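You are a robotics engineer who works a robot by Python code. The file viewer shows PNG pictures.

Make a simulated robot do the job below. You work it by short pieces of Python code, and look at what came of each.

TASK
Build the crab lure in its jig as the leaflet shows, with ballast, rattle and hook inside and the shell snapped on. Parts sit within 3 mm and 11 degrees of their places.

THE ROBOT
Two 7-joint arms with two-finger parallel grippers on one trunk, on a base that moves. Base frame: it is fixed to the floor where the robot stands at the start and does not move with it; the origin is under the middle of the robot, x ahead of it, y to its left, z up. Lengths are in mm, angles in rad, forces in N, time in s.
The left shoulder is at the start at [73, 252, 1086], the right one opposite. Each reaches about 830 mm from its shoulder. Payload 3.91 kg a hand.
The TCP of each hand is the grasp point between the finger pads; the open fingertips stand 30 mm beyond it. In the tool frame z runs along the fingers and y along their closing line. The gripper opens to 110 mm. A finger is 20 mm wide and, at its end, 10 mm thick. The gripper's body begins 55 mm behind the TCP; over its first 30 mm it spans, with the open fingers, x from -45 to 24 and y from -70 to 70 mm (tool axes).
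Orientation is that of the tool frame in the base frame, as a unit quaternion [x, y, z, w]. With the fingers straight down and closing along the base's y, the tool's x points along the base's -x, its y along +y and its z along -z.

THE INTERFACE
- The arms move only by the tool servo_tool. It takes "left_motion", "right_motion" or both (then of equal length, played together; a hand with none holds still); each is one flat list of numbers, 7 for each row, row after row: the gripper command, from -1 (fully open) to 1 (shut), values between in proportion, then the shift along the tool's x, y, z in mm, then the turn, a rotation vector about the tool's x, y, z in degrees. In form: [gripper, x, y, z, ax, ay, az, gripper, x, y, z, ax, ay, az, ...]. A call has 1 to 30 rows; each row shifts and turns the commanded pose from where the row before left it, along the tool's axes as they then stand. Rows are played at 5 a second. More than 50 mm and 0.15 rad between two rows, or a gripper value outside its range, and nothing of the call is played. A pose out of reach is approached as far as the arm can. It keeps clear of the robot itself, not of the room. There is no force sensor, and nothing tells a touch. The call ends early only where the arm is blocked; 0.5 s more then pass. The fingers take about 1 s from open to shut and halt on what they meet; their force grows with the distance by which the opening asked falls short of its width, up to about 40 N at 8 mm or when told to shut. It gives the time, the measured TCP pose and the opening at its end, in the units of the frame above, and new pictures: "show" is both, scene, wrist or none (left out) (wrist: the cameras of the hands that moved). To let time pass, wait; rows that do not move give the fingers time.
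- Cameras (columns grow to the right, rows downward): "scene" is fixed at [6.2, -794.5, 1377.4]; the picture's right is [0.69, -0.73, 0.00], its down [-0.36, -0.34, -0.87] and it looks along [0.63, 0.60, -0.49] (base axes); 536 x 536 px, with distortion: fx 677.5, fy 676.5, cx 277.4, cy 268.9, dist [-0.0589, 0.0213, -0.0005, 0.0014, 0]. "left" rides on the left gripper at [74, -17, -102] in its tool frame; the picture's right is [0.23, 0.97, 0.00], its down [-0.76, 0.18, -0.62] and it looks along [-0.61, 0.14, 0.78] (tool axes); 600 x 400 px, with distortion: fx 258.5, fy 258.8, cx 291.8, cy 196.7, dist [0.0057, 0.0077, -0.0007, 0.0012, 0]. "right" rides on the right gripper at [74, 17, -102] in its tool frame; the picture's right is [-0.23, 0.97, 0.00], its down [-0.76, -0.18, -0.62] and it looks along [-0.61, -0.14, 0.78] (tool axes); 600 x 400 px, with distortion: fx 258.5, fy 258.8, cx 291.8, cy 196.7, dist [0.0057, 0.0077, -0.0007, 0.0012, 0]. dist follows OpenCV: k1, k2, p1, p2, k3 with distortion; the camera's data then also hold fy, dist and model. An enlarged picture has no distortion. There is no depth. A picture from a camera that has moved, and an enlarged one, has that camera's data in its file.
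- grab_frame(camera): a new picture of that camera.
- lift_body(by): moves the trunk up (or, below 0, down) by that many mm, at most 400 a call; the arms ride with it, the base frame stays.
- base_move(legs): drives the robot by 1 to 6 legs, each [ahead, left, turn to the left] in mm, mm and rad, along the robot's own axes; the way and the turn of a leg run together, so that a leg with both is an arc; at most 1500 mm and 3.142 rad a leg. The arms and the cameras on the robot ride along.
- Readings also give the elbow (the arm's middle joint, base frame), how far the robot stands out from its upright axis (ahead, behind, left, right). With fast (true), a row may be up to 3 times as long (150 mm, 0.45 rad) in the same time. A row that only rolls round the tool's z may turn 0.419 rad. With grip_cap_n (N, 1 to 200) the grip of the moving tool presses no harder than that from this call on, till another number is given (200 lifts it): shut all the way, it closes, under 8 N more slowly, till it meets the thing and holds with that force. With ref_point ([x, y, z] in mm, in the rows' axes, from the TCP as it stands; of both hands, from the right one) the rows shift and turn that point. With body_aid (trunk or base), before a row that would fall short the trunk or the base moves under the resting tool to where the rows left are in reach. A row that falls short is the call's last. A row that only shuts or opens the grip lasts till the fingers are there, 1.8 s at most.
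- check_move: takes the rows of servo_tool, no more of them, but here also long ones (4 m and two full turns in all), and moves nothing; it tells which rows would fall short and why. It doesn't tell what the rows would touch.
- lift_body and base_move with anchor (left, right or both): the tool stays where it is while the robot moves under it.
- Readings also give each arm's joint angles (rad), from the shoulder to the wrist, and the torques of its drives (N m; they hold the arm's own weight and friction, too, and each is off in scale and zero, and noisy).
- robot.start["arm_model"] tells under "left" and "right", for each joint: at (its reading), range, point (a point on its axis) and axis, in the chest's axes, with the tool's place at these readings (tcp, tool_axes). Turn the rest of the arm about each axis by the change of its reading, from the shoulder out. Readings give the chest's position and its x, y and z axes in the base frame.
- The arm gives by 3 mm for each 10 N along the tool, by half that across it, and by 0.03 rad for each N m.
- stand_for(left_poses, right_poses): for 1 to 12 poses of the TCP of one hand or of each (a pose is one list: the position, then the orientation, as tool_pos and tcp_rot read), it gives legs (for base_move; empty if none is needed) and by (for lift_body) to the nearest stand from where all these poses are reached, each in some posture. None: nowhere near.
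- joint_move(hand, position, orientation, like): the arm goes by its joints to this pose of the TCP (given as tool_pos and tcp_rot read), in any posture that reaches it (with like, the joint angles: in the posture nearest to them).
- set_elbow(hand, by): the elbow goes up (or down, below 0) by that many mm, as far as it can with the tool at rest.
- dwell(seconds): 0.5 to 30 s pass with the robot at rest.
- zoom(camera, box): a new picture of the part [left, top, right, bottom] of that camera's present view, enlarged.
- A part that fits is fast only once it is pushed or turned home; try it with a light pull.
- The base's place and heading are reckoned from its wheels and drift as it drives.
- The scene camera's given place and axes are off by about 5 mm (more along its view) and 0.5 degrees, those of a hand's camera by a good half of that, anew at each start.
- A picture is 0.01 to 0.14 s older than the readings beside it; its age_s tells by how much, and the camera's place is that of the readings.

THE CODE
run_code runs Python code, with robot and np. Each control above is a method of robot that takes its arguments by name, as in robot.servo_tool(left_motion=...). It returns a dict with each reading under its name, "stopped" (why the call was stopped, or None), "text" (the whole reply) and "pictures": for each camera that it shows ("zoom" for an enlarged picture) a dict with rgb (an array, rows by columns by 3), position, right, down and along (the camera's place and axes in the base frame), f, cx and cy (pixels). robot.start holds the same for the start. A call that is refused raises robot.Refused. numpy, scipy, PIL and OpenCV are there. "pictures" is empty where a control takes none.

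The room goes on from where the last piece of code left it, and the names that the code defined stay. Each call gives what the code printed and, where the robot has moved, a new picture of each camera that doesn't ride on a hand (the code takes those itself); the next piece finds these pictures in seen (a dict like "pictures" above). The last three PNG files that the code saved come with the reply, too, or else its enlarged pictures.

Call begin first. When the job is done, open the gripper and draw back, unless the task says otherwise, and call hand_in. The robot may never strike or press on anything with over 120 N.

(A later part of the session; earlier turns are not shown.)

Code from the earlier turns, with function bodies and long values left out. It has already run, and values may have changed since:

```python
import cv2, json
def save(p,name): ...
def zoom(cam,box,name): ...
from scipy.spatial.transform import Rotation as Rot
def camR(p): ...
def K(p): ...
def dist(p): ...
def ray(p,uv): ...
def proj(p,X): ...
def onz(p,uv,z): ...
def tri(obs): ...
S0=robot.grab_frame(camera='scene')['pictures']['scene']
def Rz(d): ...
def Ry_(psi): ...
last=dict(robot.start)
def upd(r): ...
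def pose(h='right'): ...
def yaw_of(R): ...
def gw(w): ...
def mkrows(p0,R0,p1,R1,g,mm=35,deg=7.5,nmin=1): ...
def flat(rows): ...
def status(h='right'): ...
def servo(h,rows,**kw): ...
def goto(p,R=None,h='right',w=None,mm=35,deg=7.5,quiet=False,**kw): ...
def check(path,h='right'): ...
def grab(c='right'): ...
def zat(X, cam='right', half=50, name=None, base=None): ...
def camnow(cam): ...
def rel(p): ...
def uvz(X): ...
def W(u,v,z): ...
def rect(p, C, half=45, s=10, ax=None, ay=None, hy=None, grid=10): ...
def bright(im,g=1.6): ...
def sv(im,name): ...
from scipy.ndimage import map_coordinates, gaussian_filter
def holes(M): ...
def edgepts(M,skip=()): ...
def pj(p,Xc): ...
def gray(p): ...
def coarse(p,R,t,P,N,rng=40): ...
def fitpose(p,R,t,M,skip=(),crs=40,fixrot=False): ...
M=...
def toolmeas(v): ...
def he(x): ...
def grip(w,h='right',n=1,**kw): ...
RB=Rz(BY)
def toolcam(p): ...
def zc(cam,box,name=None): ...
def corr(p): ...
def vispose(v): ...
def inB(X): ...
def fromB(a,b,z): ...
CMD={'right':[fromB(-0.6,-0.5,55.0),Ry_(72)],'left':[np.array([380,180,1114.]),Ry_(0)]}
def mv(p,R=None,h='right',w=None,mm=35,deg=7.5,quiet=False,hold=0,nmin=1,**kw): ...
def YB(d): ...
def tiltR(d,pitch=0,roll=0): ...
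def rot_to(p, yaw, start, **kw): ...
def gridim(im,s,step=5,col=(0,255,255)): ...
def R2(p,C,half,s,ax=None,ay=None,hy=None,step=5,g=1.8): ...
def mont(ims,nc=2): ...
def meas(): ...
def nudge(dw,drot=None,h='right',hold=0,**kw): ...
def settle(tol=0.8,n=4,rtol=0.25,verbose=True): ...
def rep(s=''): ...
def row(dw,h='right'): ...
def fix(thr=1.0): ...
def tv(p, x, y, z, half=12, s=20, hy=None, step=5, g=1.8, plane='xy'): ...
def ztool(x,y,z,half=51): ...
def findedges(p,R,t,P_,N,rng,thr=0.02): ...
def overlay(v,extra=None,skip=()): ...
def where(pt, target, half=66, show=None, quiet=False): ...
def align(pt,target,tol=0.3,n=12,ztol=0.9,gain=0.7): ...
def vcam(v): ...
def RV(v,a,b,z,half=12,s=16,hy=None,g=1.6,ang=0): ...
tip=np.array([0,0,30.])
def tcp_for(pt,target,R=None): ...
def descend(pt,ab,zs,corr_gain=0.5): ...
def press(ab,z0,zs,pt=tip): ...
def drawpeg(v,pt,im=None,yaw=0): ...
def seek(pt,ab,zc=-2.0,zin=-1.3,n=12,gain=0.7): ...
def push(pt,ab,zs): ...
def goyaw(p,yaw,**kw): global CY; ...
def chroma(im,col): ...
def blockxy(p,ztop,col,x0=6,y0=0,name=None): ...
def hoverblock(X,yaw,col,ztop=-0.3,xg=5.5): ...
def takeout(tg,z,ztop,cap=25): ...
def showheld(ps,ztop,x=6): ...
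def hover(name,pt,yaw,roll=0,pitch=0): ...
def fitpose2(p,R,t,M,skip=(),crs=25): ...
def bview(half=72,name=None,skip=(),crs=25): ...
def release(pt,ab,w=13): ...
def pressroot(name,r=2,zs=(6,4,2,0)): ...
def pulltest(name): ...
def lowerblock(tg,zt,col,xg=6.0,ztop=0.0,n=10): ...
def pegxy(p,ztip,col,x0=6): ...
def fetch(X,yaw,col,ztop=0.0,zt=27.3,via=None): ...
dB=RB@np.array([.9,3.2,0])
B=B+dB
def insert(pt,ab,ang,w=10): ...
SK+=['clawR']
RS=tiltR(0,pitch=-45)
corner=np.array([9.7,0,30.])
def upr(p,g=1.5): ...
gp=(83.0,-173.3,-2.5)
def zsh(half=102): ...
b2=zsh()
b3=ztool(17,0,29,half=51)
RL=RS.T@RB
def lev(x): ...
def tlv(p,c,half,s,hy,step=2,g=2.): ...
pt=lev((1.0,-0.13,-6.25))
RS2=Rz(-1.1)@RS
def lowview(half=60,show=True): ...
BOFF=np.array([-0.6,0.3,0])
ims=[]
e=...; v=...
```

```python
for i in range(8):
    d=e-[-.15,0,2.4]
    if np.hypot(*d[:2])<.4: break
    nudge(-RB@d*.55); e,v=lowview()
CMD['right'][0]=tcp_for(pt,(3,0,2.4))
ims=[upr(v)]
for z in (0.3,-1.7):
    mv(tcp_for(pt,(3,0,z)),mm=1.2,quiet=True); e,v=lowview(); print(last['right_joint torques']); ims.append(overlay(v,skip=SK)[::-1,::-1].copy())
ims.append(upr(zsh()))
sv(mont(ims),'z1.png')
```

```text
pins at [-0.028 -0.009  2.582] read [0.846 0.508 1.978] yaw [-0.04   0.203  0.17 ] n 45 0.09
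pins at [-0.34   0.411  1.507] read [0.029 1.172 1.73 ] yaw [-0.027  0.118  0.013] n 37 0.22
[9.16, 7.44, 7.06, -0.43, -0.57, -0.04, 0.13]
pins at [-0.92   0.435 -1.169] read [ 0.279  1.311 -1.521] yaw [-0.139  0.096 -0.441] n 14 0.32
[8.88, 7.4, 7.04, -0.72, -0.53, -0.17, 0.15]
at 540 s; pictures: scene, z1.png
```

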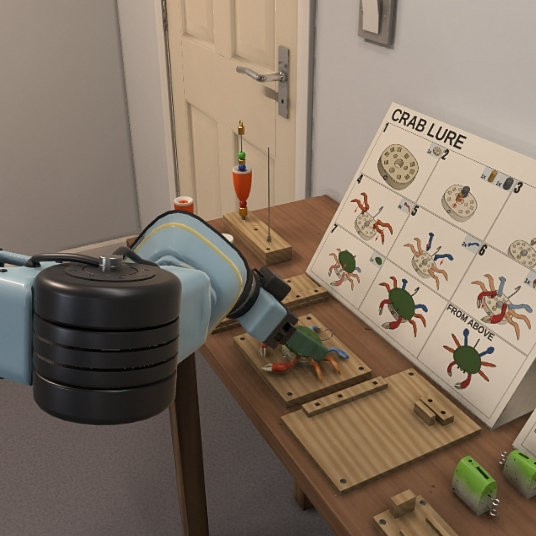

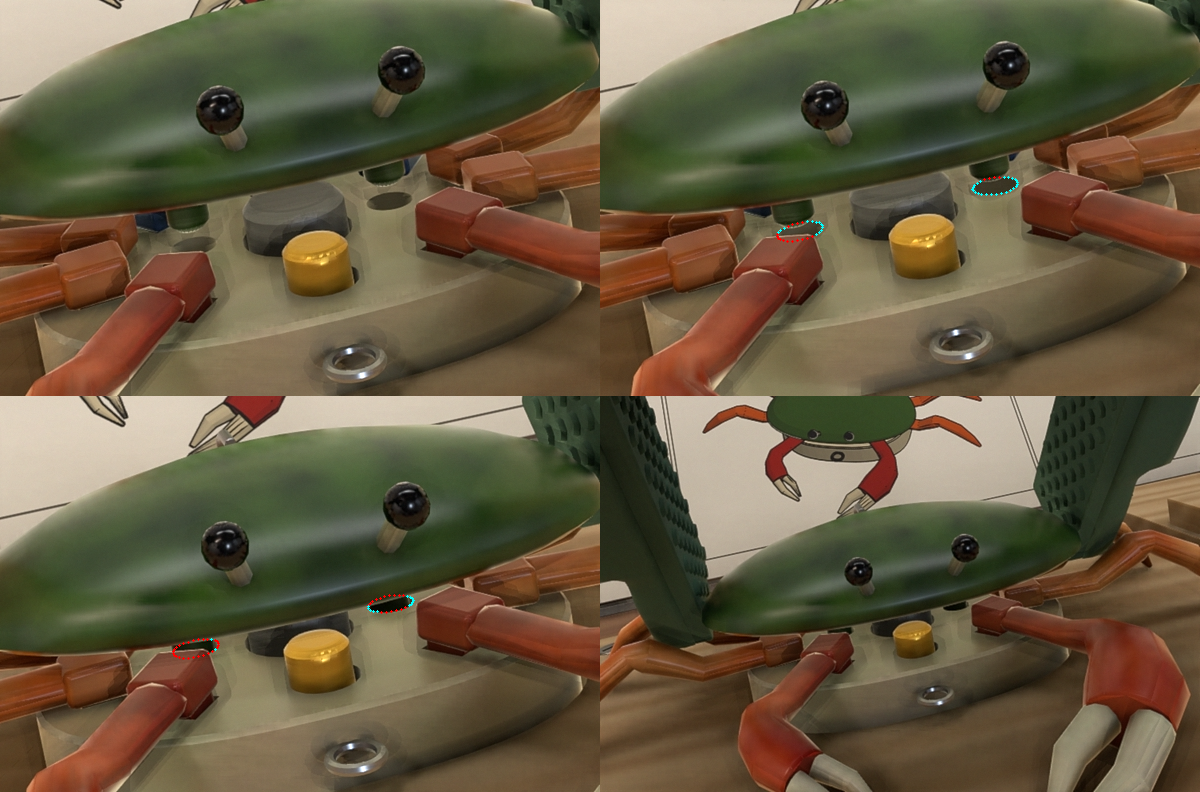

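```python
ims=[]
def rdpin():
    tm,Qm=meas(); return inB(tm+Qm@pt)-BOFF-[3,0,0]
for z in (-3,-4.2):
    mv(tcp_for(pt,(3,0,z)),mm=1.2,quiet=True); print(z,rdpin(),last['right_joint torques']); ims.append(upr(zsh()))
ims+=[upr(ztool(10,36,30,half=51),2),upr(ztool(10,-36,30,half=51),2),zat(fromB(0,-20,5)-dB,'scene',45)]
sv(mont(ims),'z1.png')
```

```text
-3 [ 0.237  1.137 -3.174] [9.26, 7.33, 6.86, -0.62, -0.6, -0.17, 0.14]
-4.2 [-0.469  1.145 -3.817] [8.22, 7.13, 6.18, 0.59, -0.17, -0.27, 0.19]
at 541 s; pictures: scene, z1.png
```

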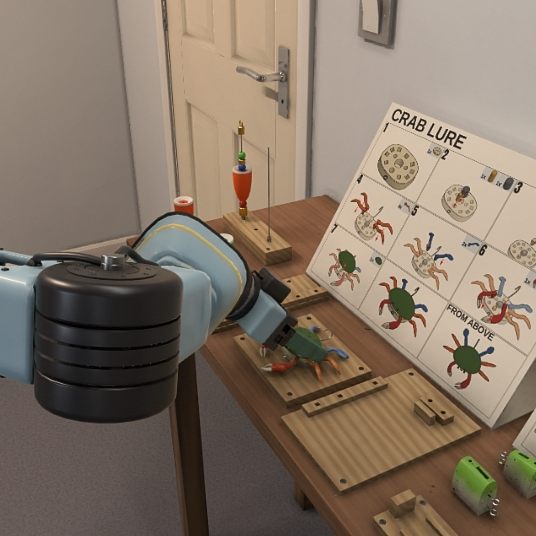

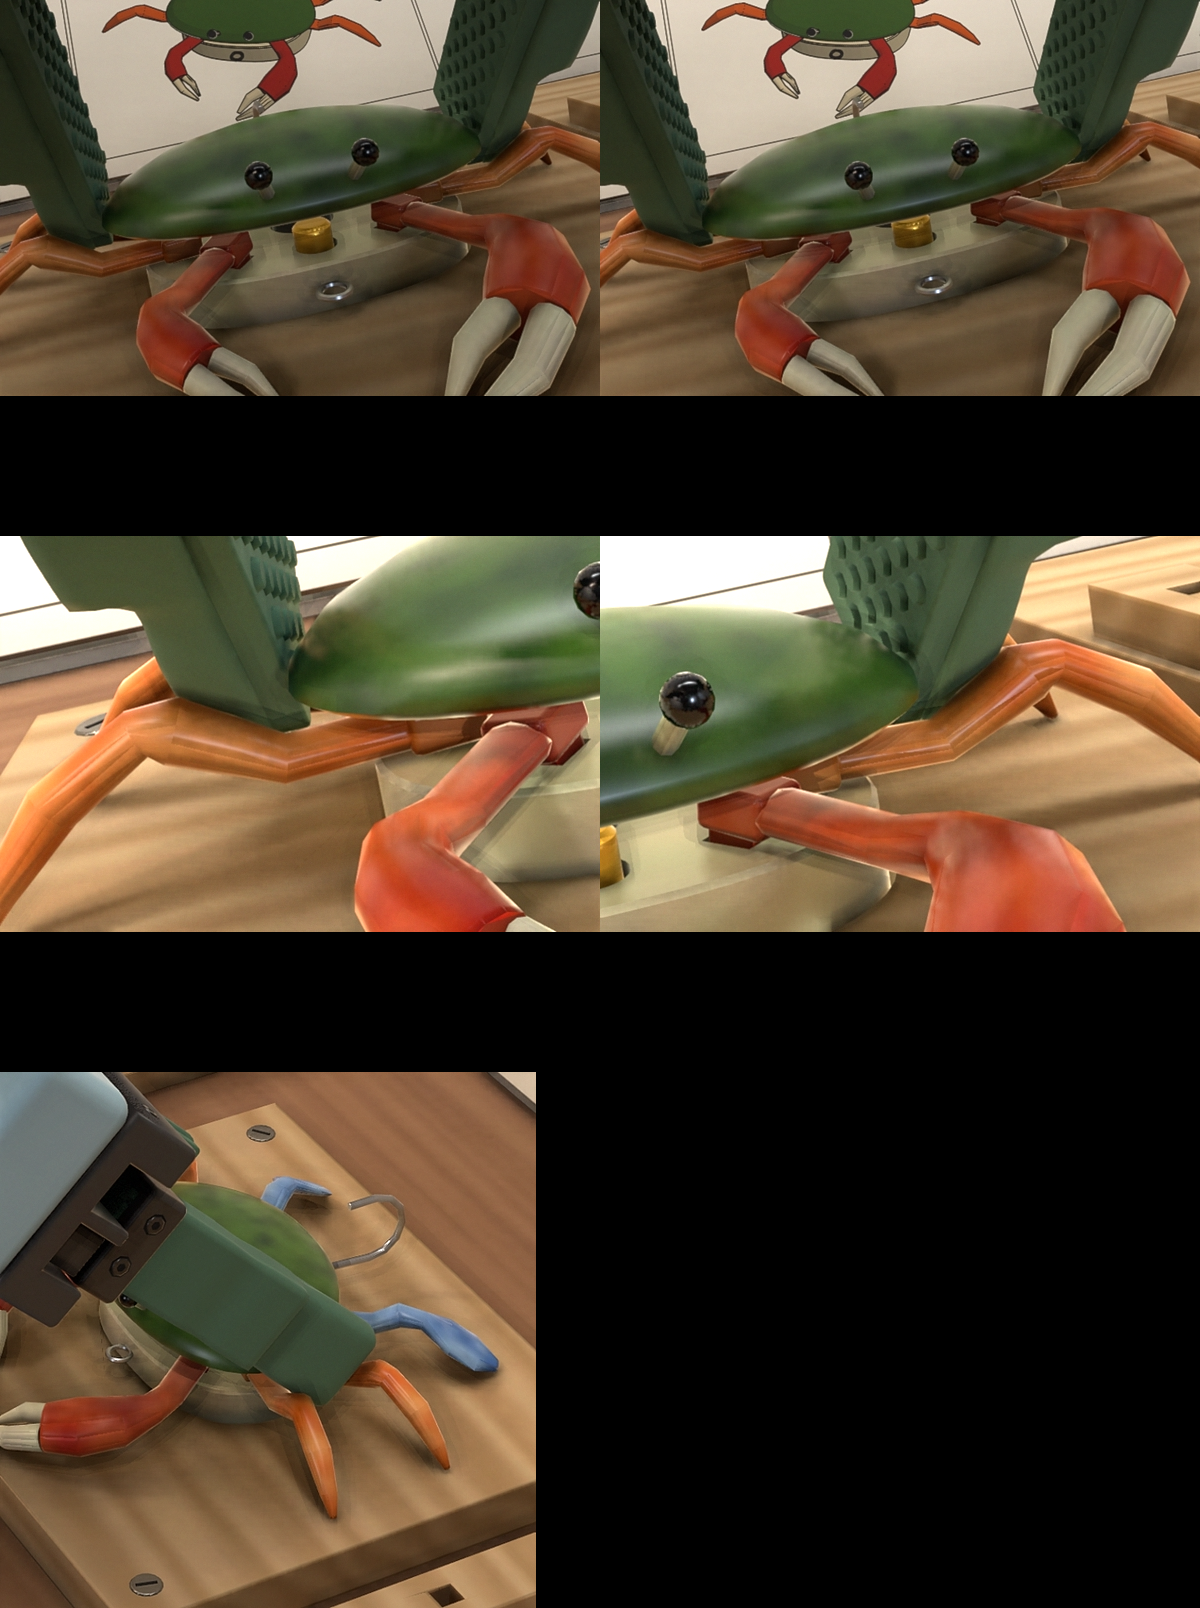

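```python
mv(tcp_for(pt,(3.3,0,-3.0)),quiet=True)
grip(75.5,n=2); c0=zsh()
mv(tcp_for(pt,(3.3,0,3)),mm=2,quiet=True); grip(88); c1=zat(fromB(0,0,5),half=102)
mv(tcp_for(pt,(3.3,0,30)),mm=6,hold=1,quiet=True); c2=zat(fromB(0,0,5),half=102)
sv(mont([upr(c0),upr(c1),upr(c2),zat(fromB(0,-5,5)-dB,'scene',55)]),'z1.png')
```

```text
width 75.5
width 87.7
at 546 s; pictures: scene, z1.png
```

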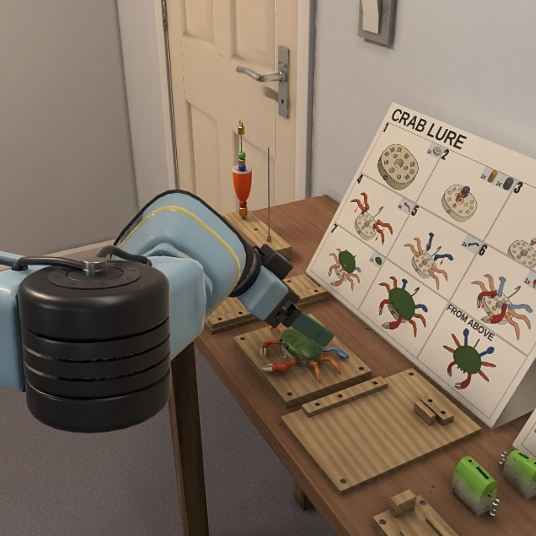

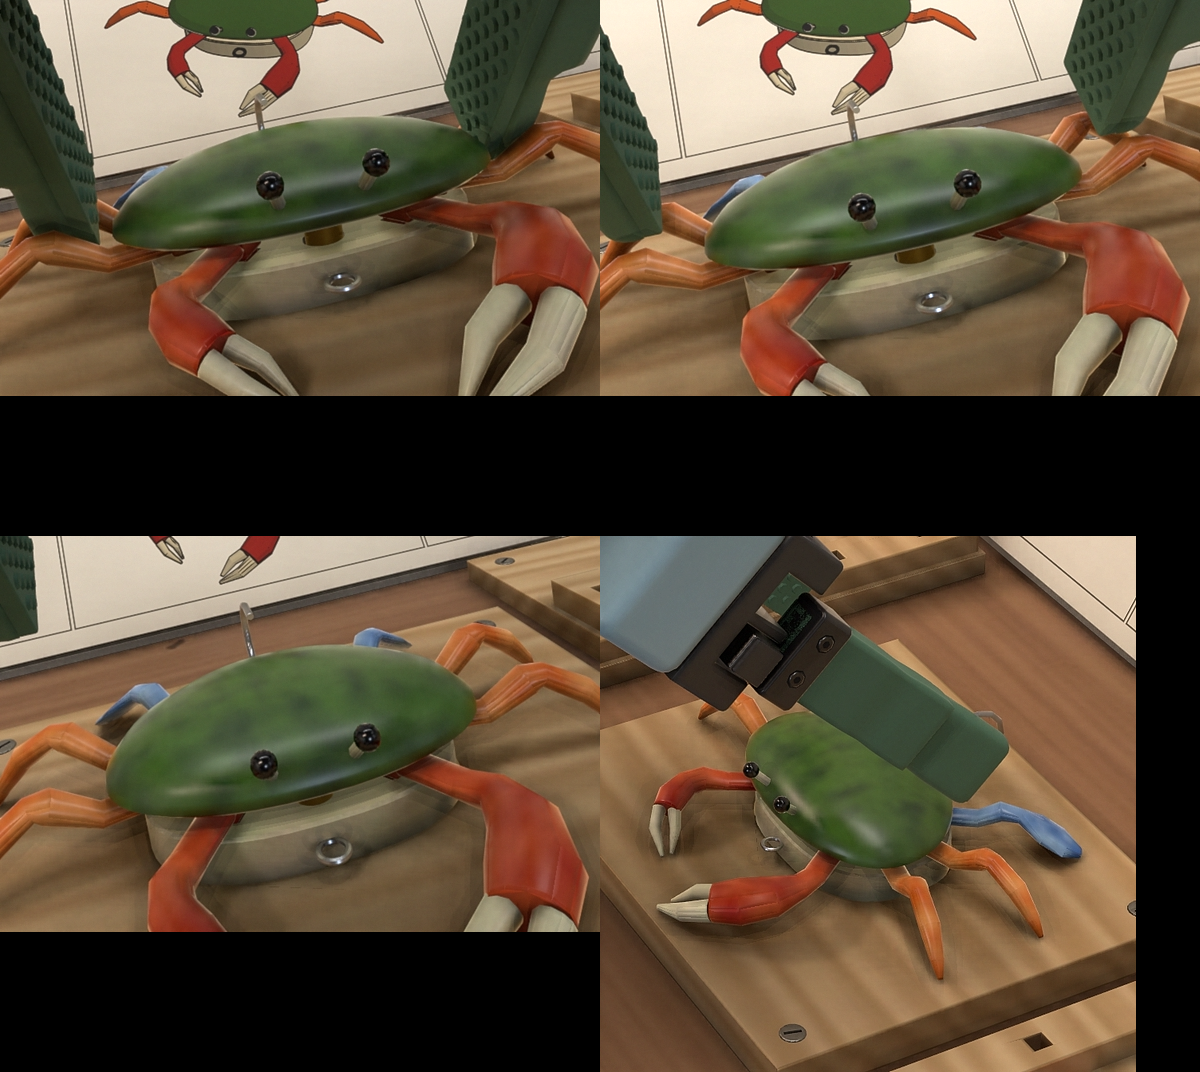

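```python
mv(fromB(-10,0,100),mm=15,quiet=True); mv(fromB(1,0,90),YB(0),deg=6,hold=1,w=0); CY=0; fix()
mv(tcp_for(tip,(1.5,.8,28)),mm=8,hold=1); fix(.8)
SB=[int(x) for x in np.round(np.r_[proj(S0,fromB(-8,0,5)-dB)[0]-45,proj(S0,fromB(-8,0,5)-dB)[0]-45])]; SB[2]+=90; SB[3]+=90
def sz(): return zc('scene',SB)
def shift(a,b,box):
    x0,y0,x1,y1=box; ga=cv2.cvtColor(a['rgb'],cv2.COLOR_RGB2GRAY).astype('f4'); gb=cv2.cvtColor(b['rgb'],cv2.COLOR_RGB2GRAY).astype('f4')
    r=cv2.matchTemplate(gb[y0-25:y1+25,x0-25:x1+25],ga[y0:y1,x0:x1],cv2.TM_CCOEFF_NORMED); j,i=np.unravel_index(r.argmax(),r.shape)
    f=lambda m,c,p:0.5*(m-p)/(m-2*c+p)
    try: return np.round([i-25+f(r[j,i-1],r[j,i],r[j,i+1]),j-25+f(r[j-1,i],r[j,i],r[j+1,i])],2)
    except IndexError: return np.array([i-25,j-25])
s_ref=sz(); sv(mont([s_ref,zat(fromB(-15,0,10),half=78)]),'z1.png')
```

```text
t 548.9 at [ 0.113  1.459 88.623] err [-0.887  1.459 -1.377] rerr [-0.113  0.018  0.006] w 32.8 q7 -2.403
  fix [-0.153 -2.567  1.379] -> [ 0.243 -0.288  0.905]
t 551.5 at [ 2.075  0.956 58.623] err [0.575 0.156 0.623] rerr [-0.095  0.132  0.006] w 0.0 q7 -2.4
  fix [ 0.216 -0.714 -0.236] -> [ 0.216 -0.714 -0.236]
at 552 s; pictures: scene, z1.png
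```

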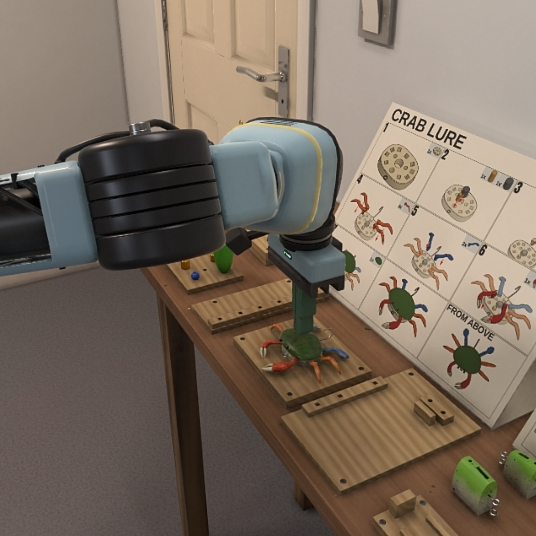

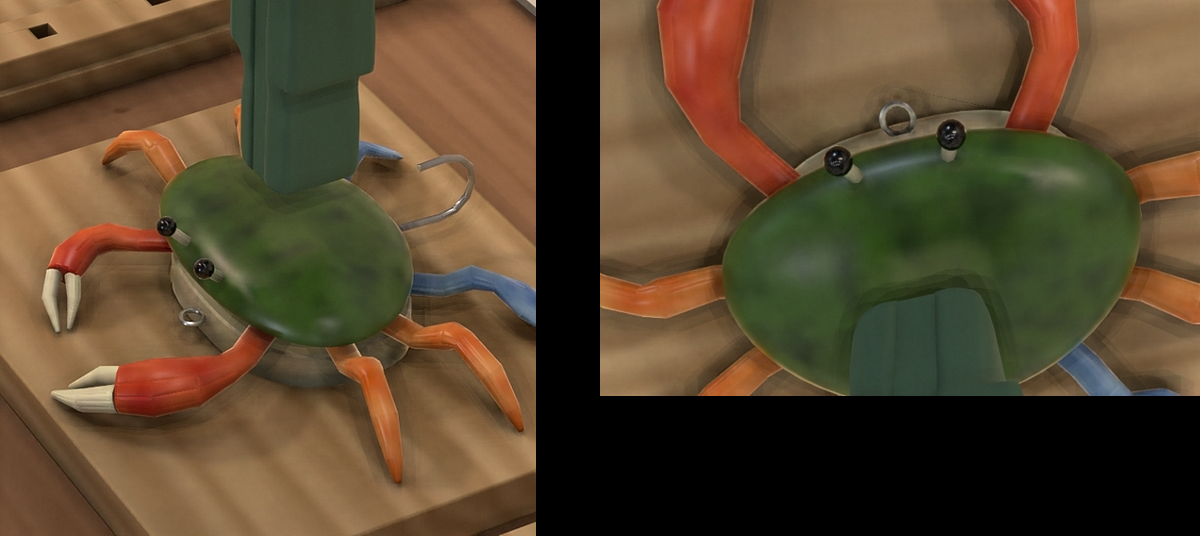

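```python
BX=dict(eye1=(154,215,180,240),eye2=(192,257,217,282),eyelet=(175,305,208,330),bigclaw=(50,365,110,415),hook=(440,150,478,200))
def track():
    s=sz(); return s,' '.join('%s %s'%(k,shift(s_ref,s,b)) for k,b in BX.items())
for z in (22,20,18,16,14,12,10,8):
    mv(tcp_for(tip,(1.5,.8,z)),mm=2,quiet=True); t,Q=meas(); s,tx=track()
    print(z,'tip z %.2f'%inB(t+Q@tip)[2],'tq',last['right_joint torques'][0],tx)
sv(mont([s_ref,s]),'z1.png')
```

```text
22 tip z 22.22 tq 13.88 eye1 [0.02 0.01] eye2 [ 0.03 -0.03] eyelet [0.01 0.  ] bigclaw [0.   0.02] hook [ 0.01 -0.03]
20 tip z 19.91 tq 13.65 eye1 [ 0.02 -0.  ] eye2 [ 0.03 -0.03] eyelet [0. 0.] bigclaw [0.01 0.02] hook [ 0.02 -0.02]
18 tip z 18.09 tq 13.92 eye1 [0.02 0.  ] eye2 [ 0.03 -0.03] eyelet [0. 0.] bigclaw [0.   0.02] hook [ 0.02 -0.03]
16 tip z 16.89 tq 13.28 eye1 [-0.02  1.48] eye2 [-0.01  1.45] eyelet [ 0.08 -0.04] bigclaw [ 0.94 -0.62] hook [0.98 1.31]
14 tip z 16.90 tq 10.79 eye1 [-0.44  2.17] eye2 [-0.42  2.1 ] eyelet [0.13 0.19] bigclaw [0.31 0.04] hook [1.44 2.49]
12 tip z 16.92 tq 9.27 eye1 [-0.33  2.44] eye2 [-0.3   2.31] eyelet [0.19 0.41] bigclaw [0.47 0.07] hook [1.26 2.7 ]
10 tip z 16.83 tq 8.18 eye1 [0.18 2.71] eye2 [0.32 2.61] eyelet [0.89 0.79] bigclaw [1.01 0.03] hook [1.66 2.61]
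8 tip z 16.37 tq 7.25 eye1 [0.48 2.67] eye2 [0.72 2.78] eyelet [1.11 0.78] bigclaw [1.32 0.1 ] hook [1.9  2.85]
at 556 s; pictures: scene, z1.png
```

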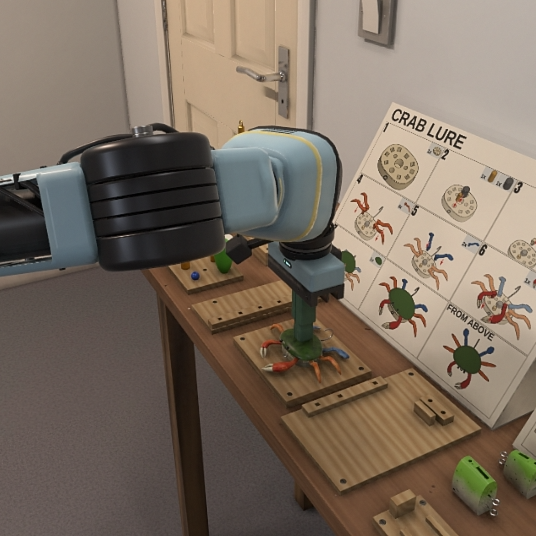

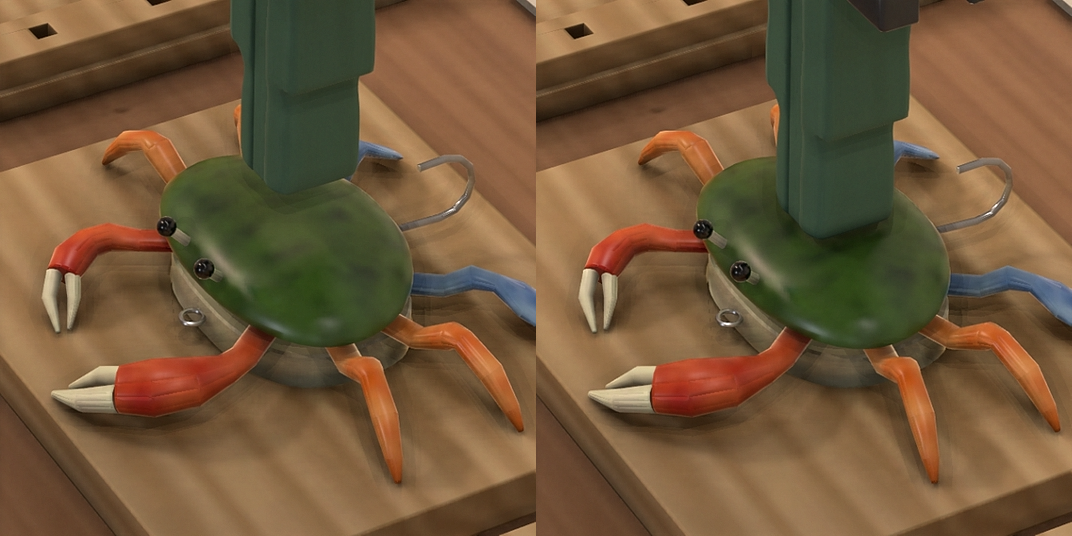

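```python
mv(tcp_for(tip,(1.5,.8,28)),mm=3,hold=2,quiet=True); s,tx=track(); print(tx)
sv(mont([s_ref,s]),'z1.png')
```

```text
eye1 [0.36 1.87] eye2 [0.5  1.78] eyelet [ 0.96 -0.03] bigclaw [ 1.27 -0.06] hook [1.82 1.79]
at 557 s; pictures: scene, z1.png
```

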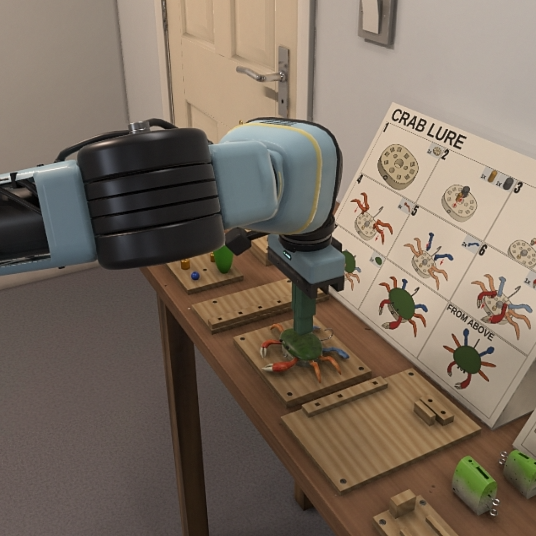

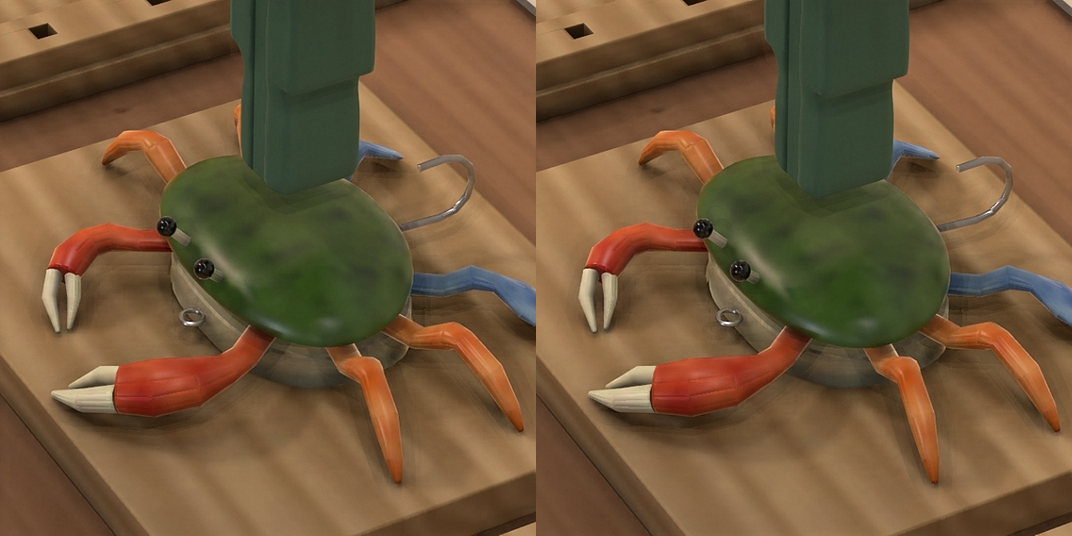

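```python
mv(fromB(0,0,95),mm=15,quiet=True); mv(fromB(-10,0,100),RS2,deg=6,w=90,hold=1); fix()
mv(tcp_for(corner,(2.8,1.0,30)),mm=8,hold=1,quiet=True); fix(.8)
mv(tcp_for(corner,(2.8,1.0,12)),mm=5,hold=1,w=79,quiet=True); t,Q=fix(.7); print(inB(t+Q@corner))
d0=zsh()
sv(mont([upr(d0),tlv(d0,(-7.5,0,-5),50,6,20,step=5,g=1.6),sz()]),'z1.png')
```

```text
t 560.5 at [-11.744   0.331 101.323] err [-1.744  0.331  1.323] rerr [-0.12   0.273 -0.129] w 89.4 q7 -1.791
  fix [ 1.449 -0.288 -1.231] -> [-0.492  0.388  0.147]
  fix [-0.227  0.352  0.867] -> [-0.32   0.308  0.837]
  fix [-0.787 -0.079 -0.257] -> [-0.586 -0.093 -0.303]
[ 3.345  0.971 12.284]
at 564 s; pictures: scene, z1.png
```

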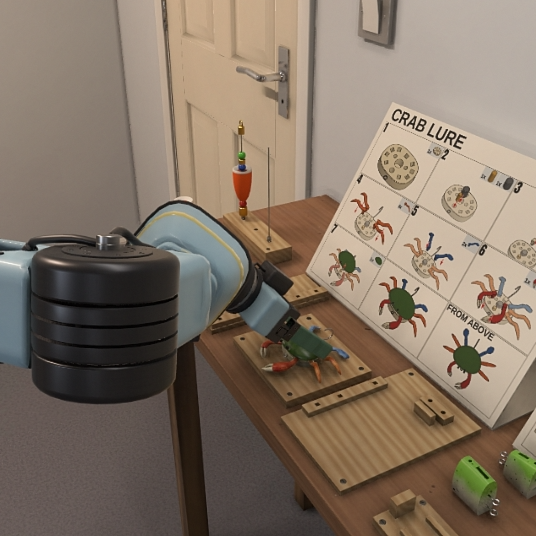

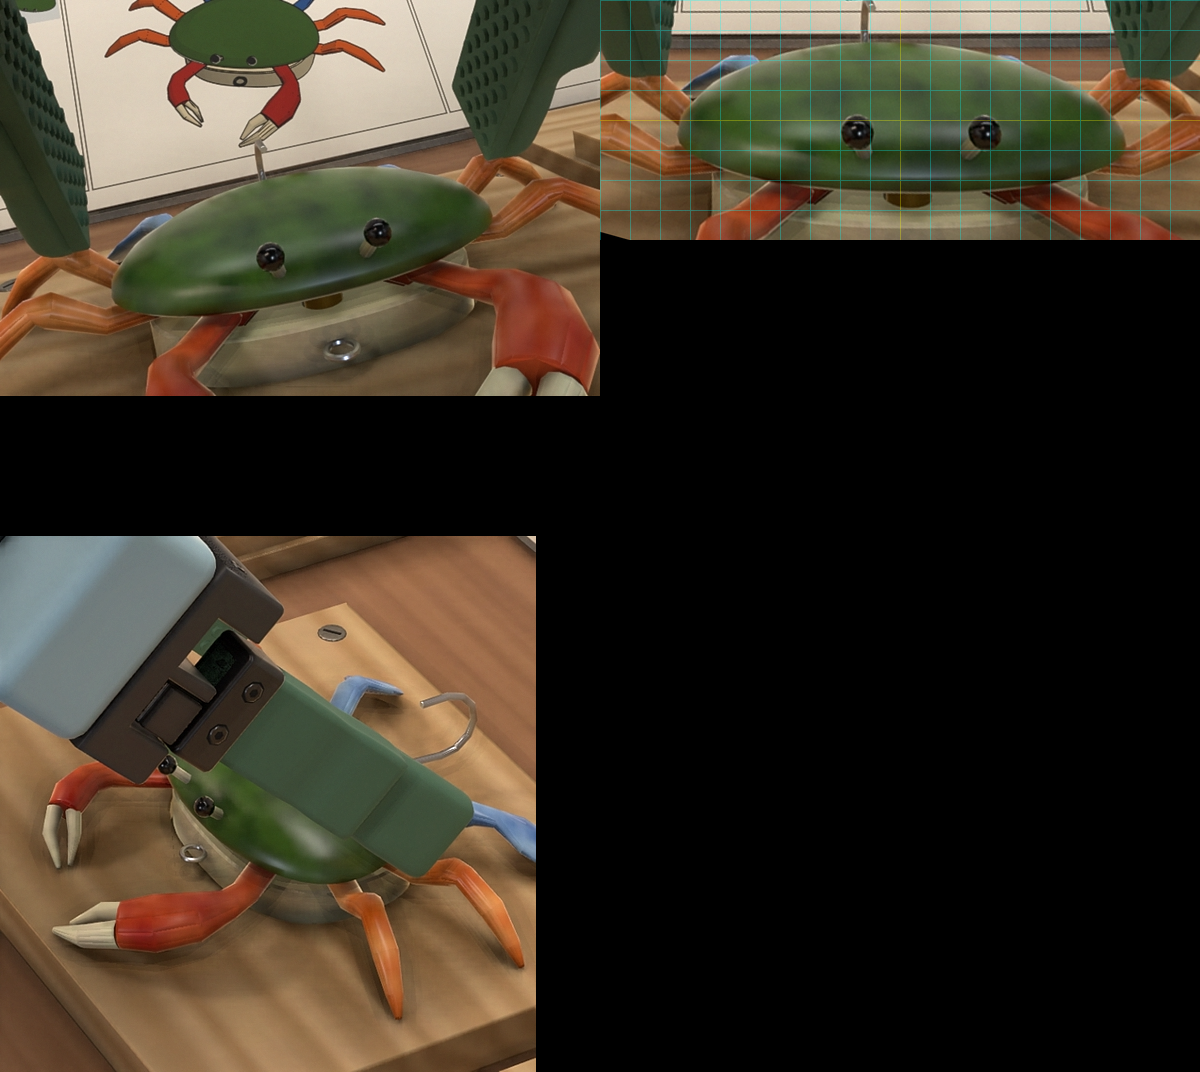

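```python
grip(75.5)
BX2=dict(eye2=(192,257,217,282),eyelet=(175,305,208,330),bigclaw=(50,365,110,415),hook=(440,150,478,200),legR=(375,440,415,490),legR2=(495,385,510,435))
def track2(ref):
    s=sz(); return s,' '.join('%s %s'%(k,shift(ref,s,b)) for k,b in BX2.items())
r0=sz()
for z in (6,3.5,2.0):
    mv(tcp_for(corner,(2.6,0.7,z)),mm=2,quiet=True); t,Q=meas(); s,tx=track2(r0); print(z,inB(t+Q@corner),last['right_joint torques'][0],tx)
d1=zsh(); sv(mont([upr(d1),s]),'z1.png')
```

```text
width 75.3
6 [1.921 0.245 6.106] 9.21 eye2 [-0.01  0.05] eyelet [-0.  0.] bigclaw [-0.    0.01] hook [-0.02 -0.02] legR [-0.02  0.04] legR2 [ 0.02 -0.  ]
3.5 [ 2.46  -0.411  3.962] 9.18 eye2 [-0.1   0.06] eyelet [-0. -0.] bigclaw [0.   0.01] hook [-0.03 -0.01] legR [-0.02  0.04] legR2 [0.01 0.03]
2.0 [1.892 0.044 1.619] 9.12 eye2 [-0.39  0.  ] eyelet [-0.01  0.01] bigclaw [-0.    0.01] hook [-0.03 -0.01] legR [-0.03  0.03] legR2 [-0.    0.03]
at 567 s; pictures: scene, z1.png
```

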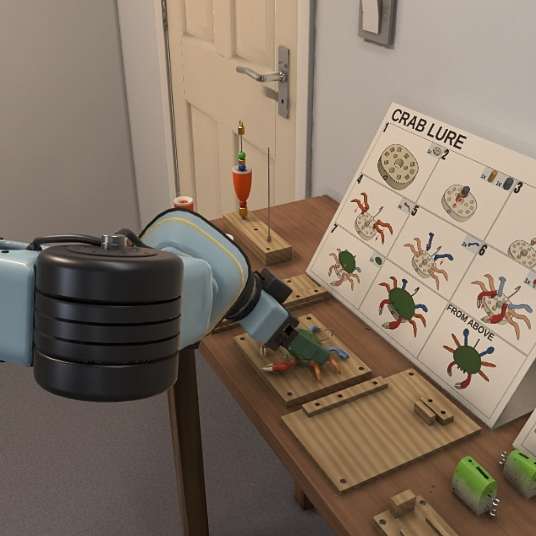

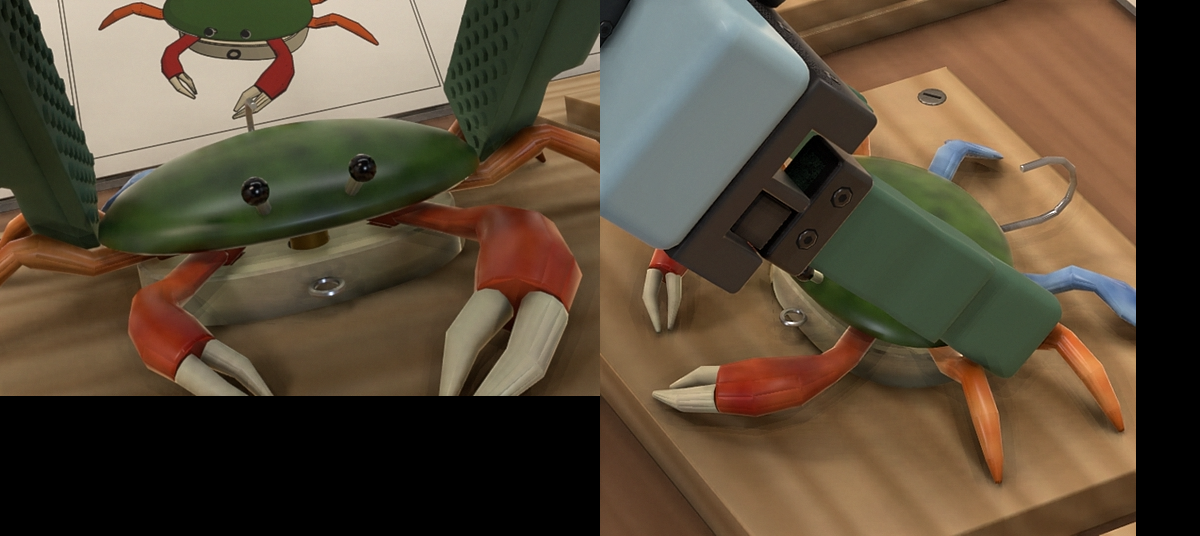

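```python
mv(tcp_for(corner,(2.6,1.3,1.4)),quiet=True); t,Q=meas(); s,tx=track2(r0); print(inB(t+Q@corner),tx)
grip(0,grip_cap_n=12,n=3); s,tx=track2(r0); print('gripped',tx); e0=zsh(); s0_=s
for z in (2.8,4.2):
    mv(tcp_for(corner,(2.6,1.3,z)),mm=1,quiet=True); t,Q=meas(); s,tx=track2(r0); print(z,inB(t+Q@corner),last['right_joint torques'][0],last['right_gripper_width'],tx)
e1=zsh(); sv(mont([upr(e0),upr(e1),s0_,s]),'z1.png')
```

```text
[1.84  0.021 1.662] eye2 [-0.37 -0.01] eyelet [-0.01  0.01] bigclaw [-0.    0.01] hook [-0.02 -0.01] legR [-0.03  0.04] legR2 [0.   0.03]
width 71.2
gripped eye2 [1.27 2.03] eyelet [1.52 2.12] bigclaw [1.1  1.19] hook [2.84 2.88] legR [1.91 3.24] legR2 [3.1  1.94]
2.8 [2.975 0.706 2.37 ] 10.66 71.2 eye2 [ 3.28 -2.63] eyelet [ 2.32 -2.14] bigclaw [ 2.6  -0.24] hook [3.91 2.92] legR [2.82 2.15] legR2 [3.68 1.35]
4.2 [2.655 1.091 3.131] 9.44 71.2 eye2 [ 0.86 -9.13] eyelet [-0.8  -8.39] bigclaw [-0.31 -5.93] hook [ 1.09 -0.68] legR [-0.8  -0.23] legR2 [0.09 0.04]
at 570 s; pictures: scene, z1.png
```

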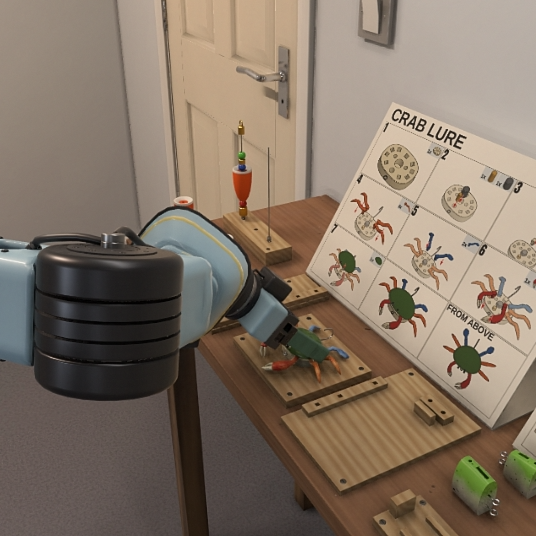

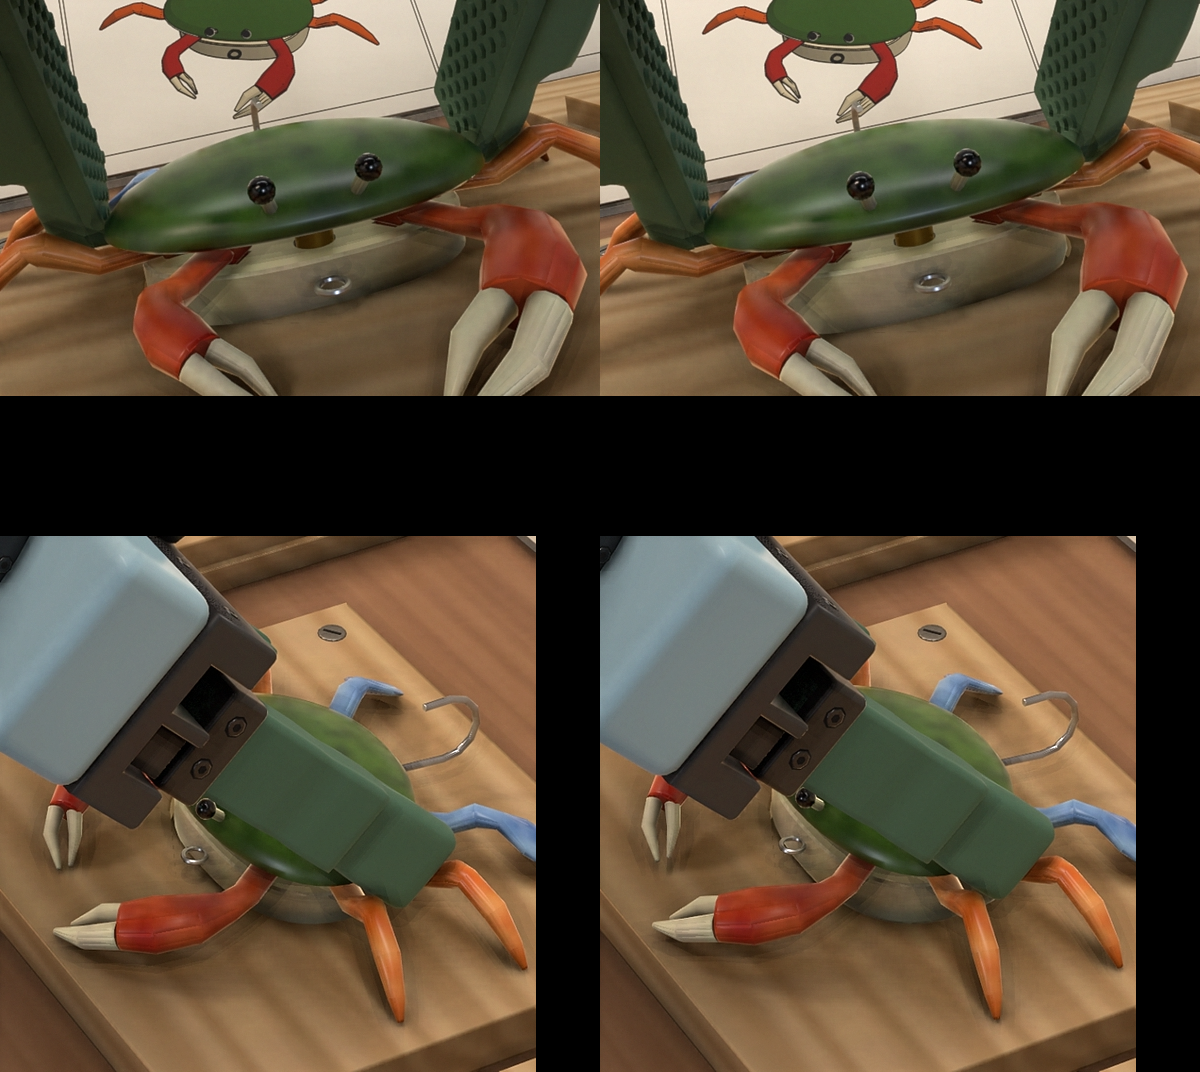

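```python
for z in (2.8,1.4):
    mv(tcp_for(corner,(2.6,1.3,z)),mm=1,quiet=True); t,Q=meas(); s,tx=track2(r0); print(z,inB(t+Q@corner),last['right_joint torques'][0],tx)
grip(75.5,n=2); s,tx=track2(r0); print('released',tx)
mv(tcp_for(corner,(2.6,1.0,10)),mm=2,quiet=True); grip(88)
mv(tcp_for(corner,(2.6,1.0,45)),mm=8,hold=1,quiet=True); s,tx=track2(r0); print('clear',tx); s,tx=track(); print('vs before the press',tx)
sv(mont([s_ref,s]),'z1.png')
```

```text
2.8 [2.483 0.195 2.868] 9.91 eye2 [ 0.55 -4.2 ] eyelet [-1.39 -3.54] bigclaw [-0.79 -1.  ] hook [1.42 2.89] legR [-0.7   0.63] legR2 [0.39 0.53]
1.4 [2.488 0.196 2.877] 9.78 eye2 [ 0.46 -4.26] eyelet [-1.15 -3.43] bigclaw [-0.8  -0.99] hook [1.33 2.83] legR [-0.7   0.63] legR2 [0.4  0.51]
width 75.9
released eye2 [-1.    0.71] eyelet [-0.62  0.6 ] bigclaw [-1.59 -0.09] hook [0.32 1.25] legR [-0.85  0.9 ] legR2 [0.03 0.98]
width 87.9
clear eye2 [-0.94  0.64] eyelet [-0.58  0.59] bigclaw [-1.56 -0.11] hook [25 24] legR [-0.88  0.35] legR2 [-1.21 -0.51]
vs before the press eye1 [-0.61  2.36] eye2 [-0.35  2.68] eyelet [0.42 0.53] bigclaw [-0.29 -0.19] hook [25 24]
at 575 s; pictures: scene, z1.png
```

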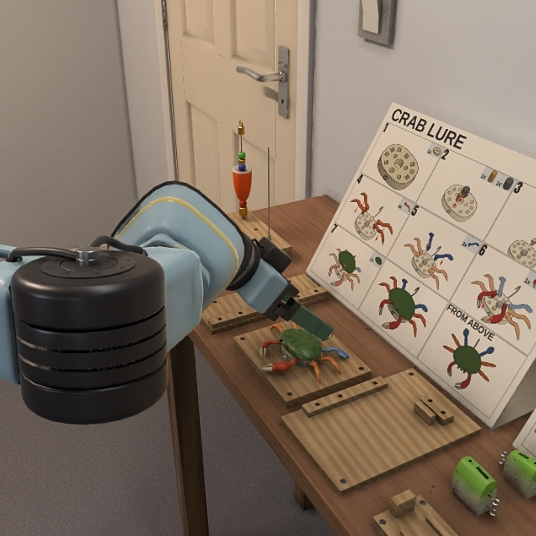

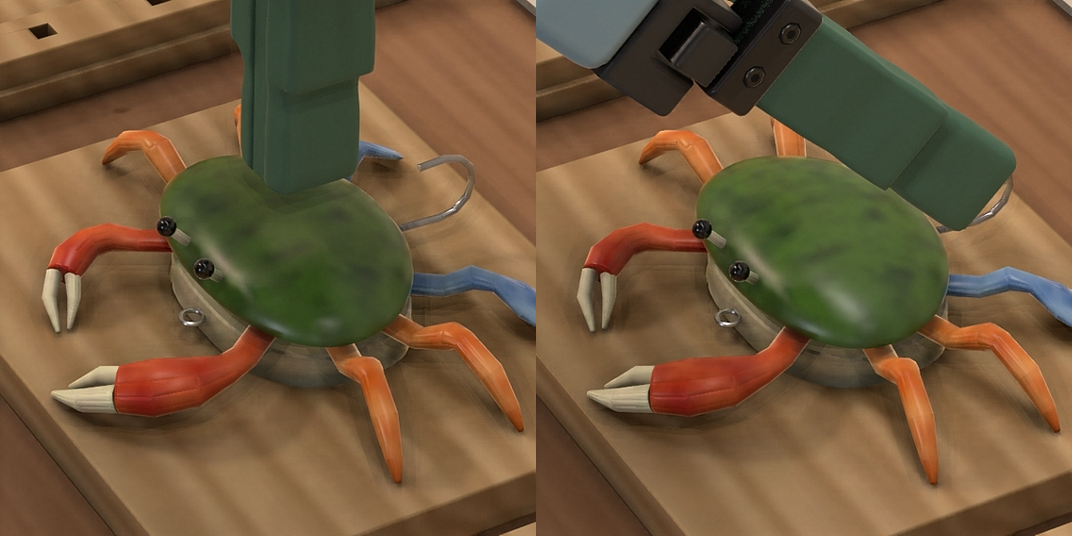

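```python
mv(fromB(-10,0,120),mm=15,w=110,quiet=True); mv(fromB(50,-15,110),YB(0),deg=6,hold=1)
top=zat(B,half=150); sv(R2(top,fromB(0,0,2),80,6,g=1.3,step=10),'z1.png')
mv(fromB(-20,-15,170),quiet=True); mv(np.array([365,-215,1133.]),Ry_(-10),hold=2)
upd(robot.dwell(seconds=2))
sf=grab('scene'); d=np.abs(gaussian_filter(sf['rgb'].astype(float),(1,1,0))-gaussian_filter(S0['rgb'].astype(float),(1,1,0))).max(2)
sv(np.hstack([sf['rgb'],np.repeat(np.clip(d*5,0,255).astype('u1')[...,None],3,2)]),'z2.png')
zc('scene',[245,300,360,415],'z3.png'); status()
```

```text
t 578.6 at [ 49.979 -14.835 108.923] err [-0.021  0.165 -1.077] rerr [-0.132 -0.095  0.232] w 110.1 q7 -2.588
t 581.8 at [-218.161   27.42   294.123] err [ 0.133 -3.542  1.2  ] rerr [-0.323  0.258 -0.212] w 110.1 q7 -2.056
right t 583.8 pos [ 364.  -218.4 1134.1] yaw -10.33 tilt 0.49 w 110.1 q [0.314, 1.941, 0.897, 2.166, -0.878, 1.859, -2.056] stop None
at 584 s; pictures: scene, z1.png, z2.png, z3.png
```

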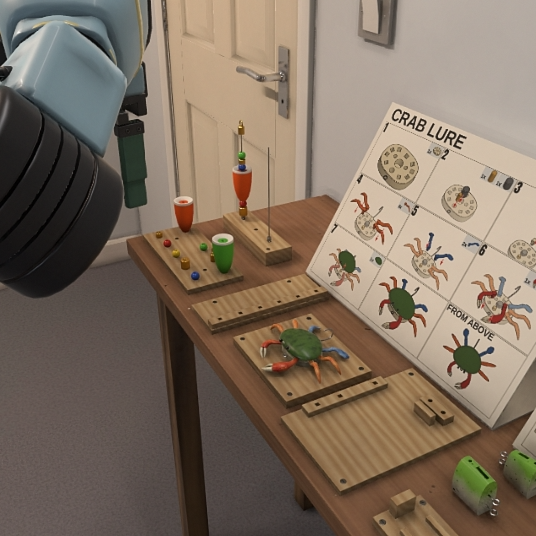

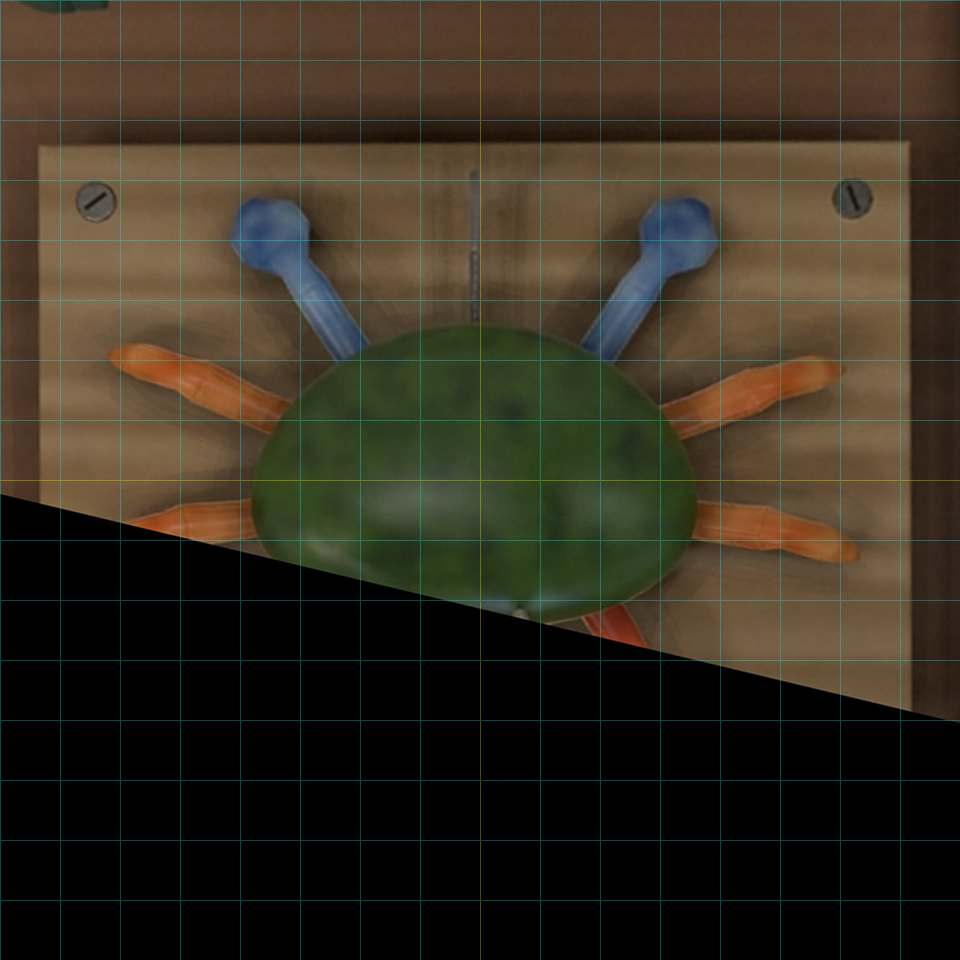

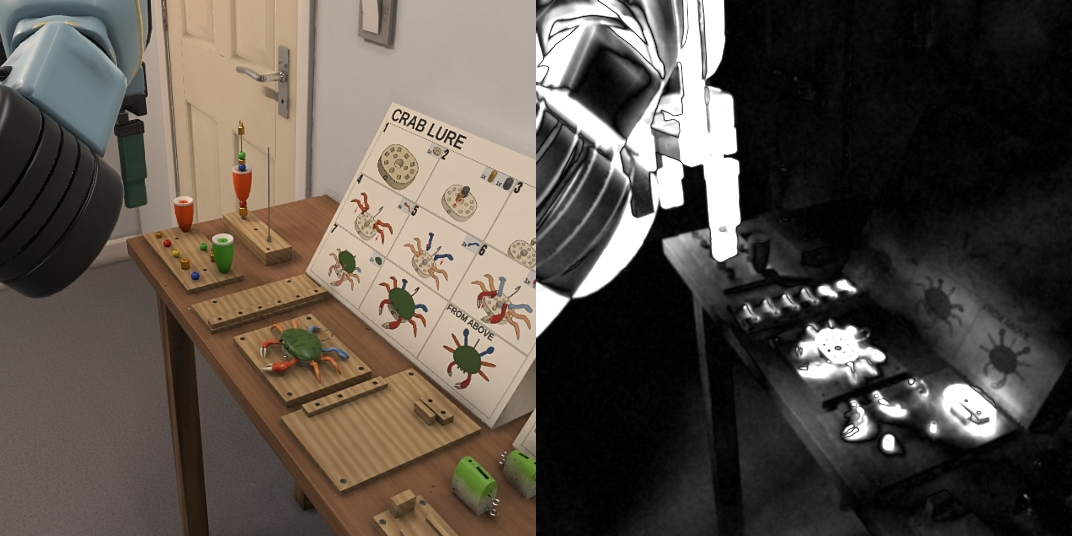

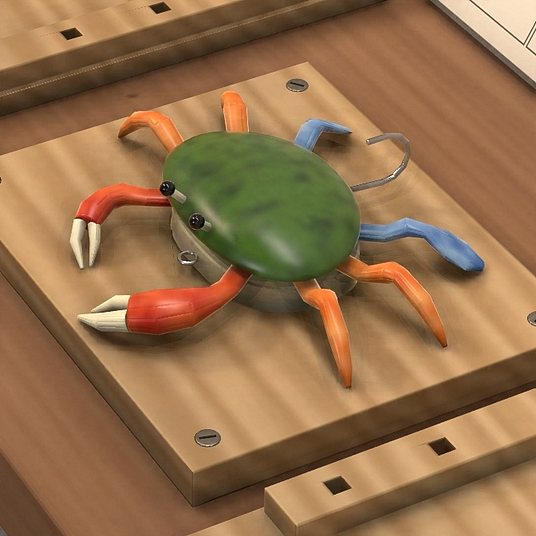

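Request:
hand_in()

```text
Handed in.
```

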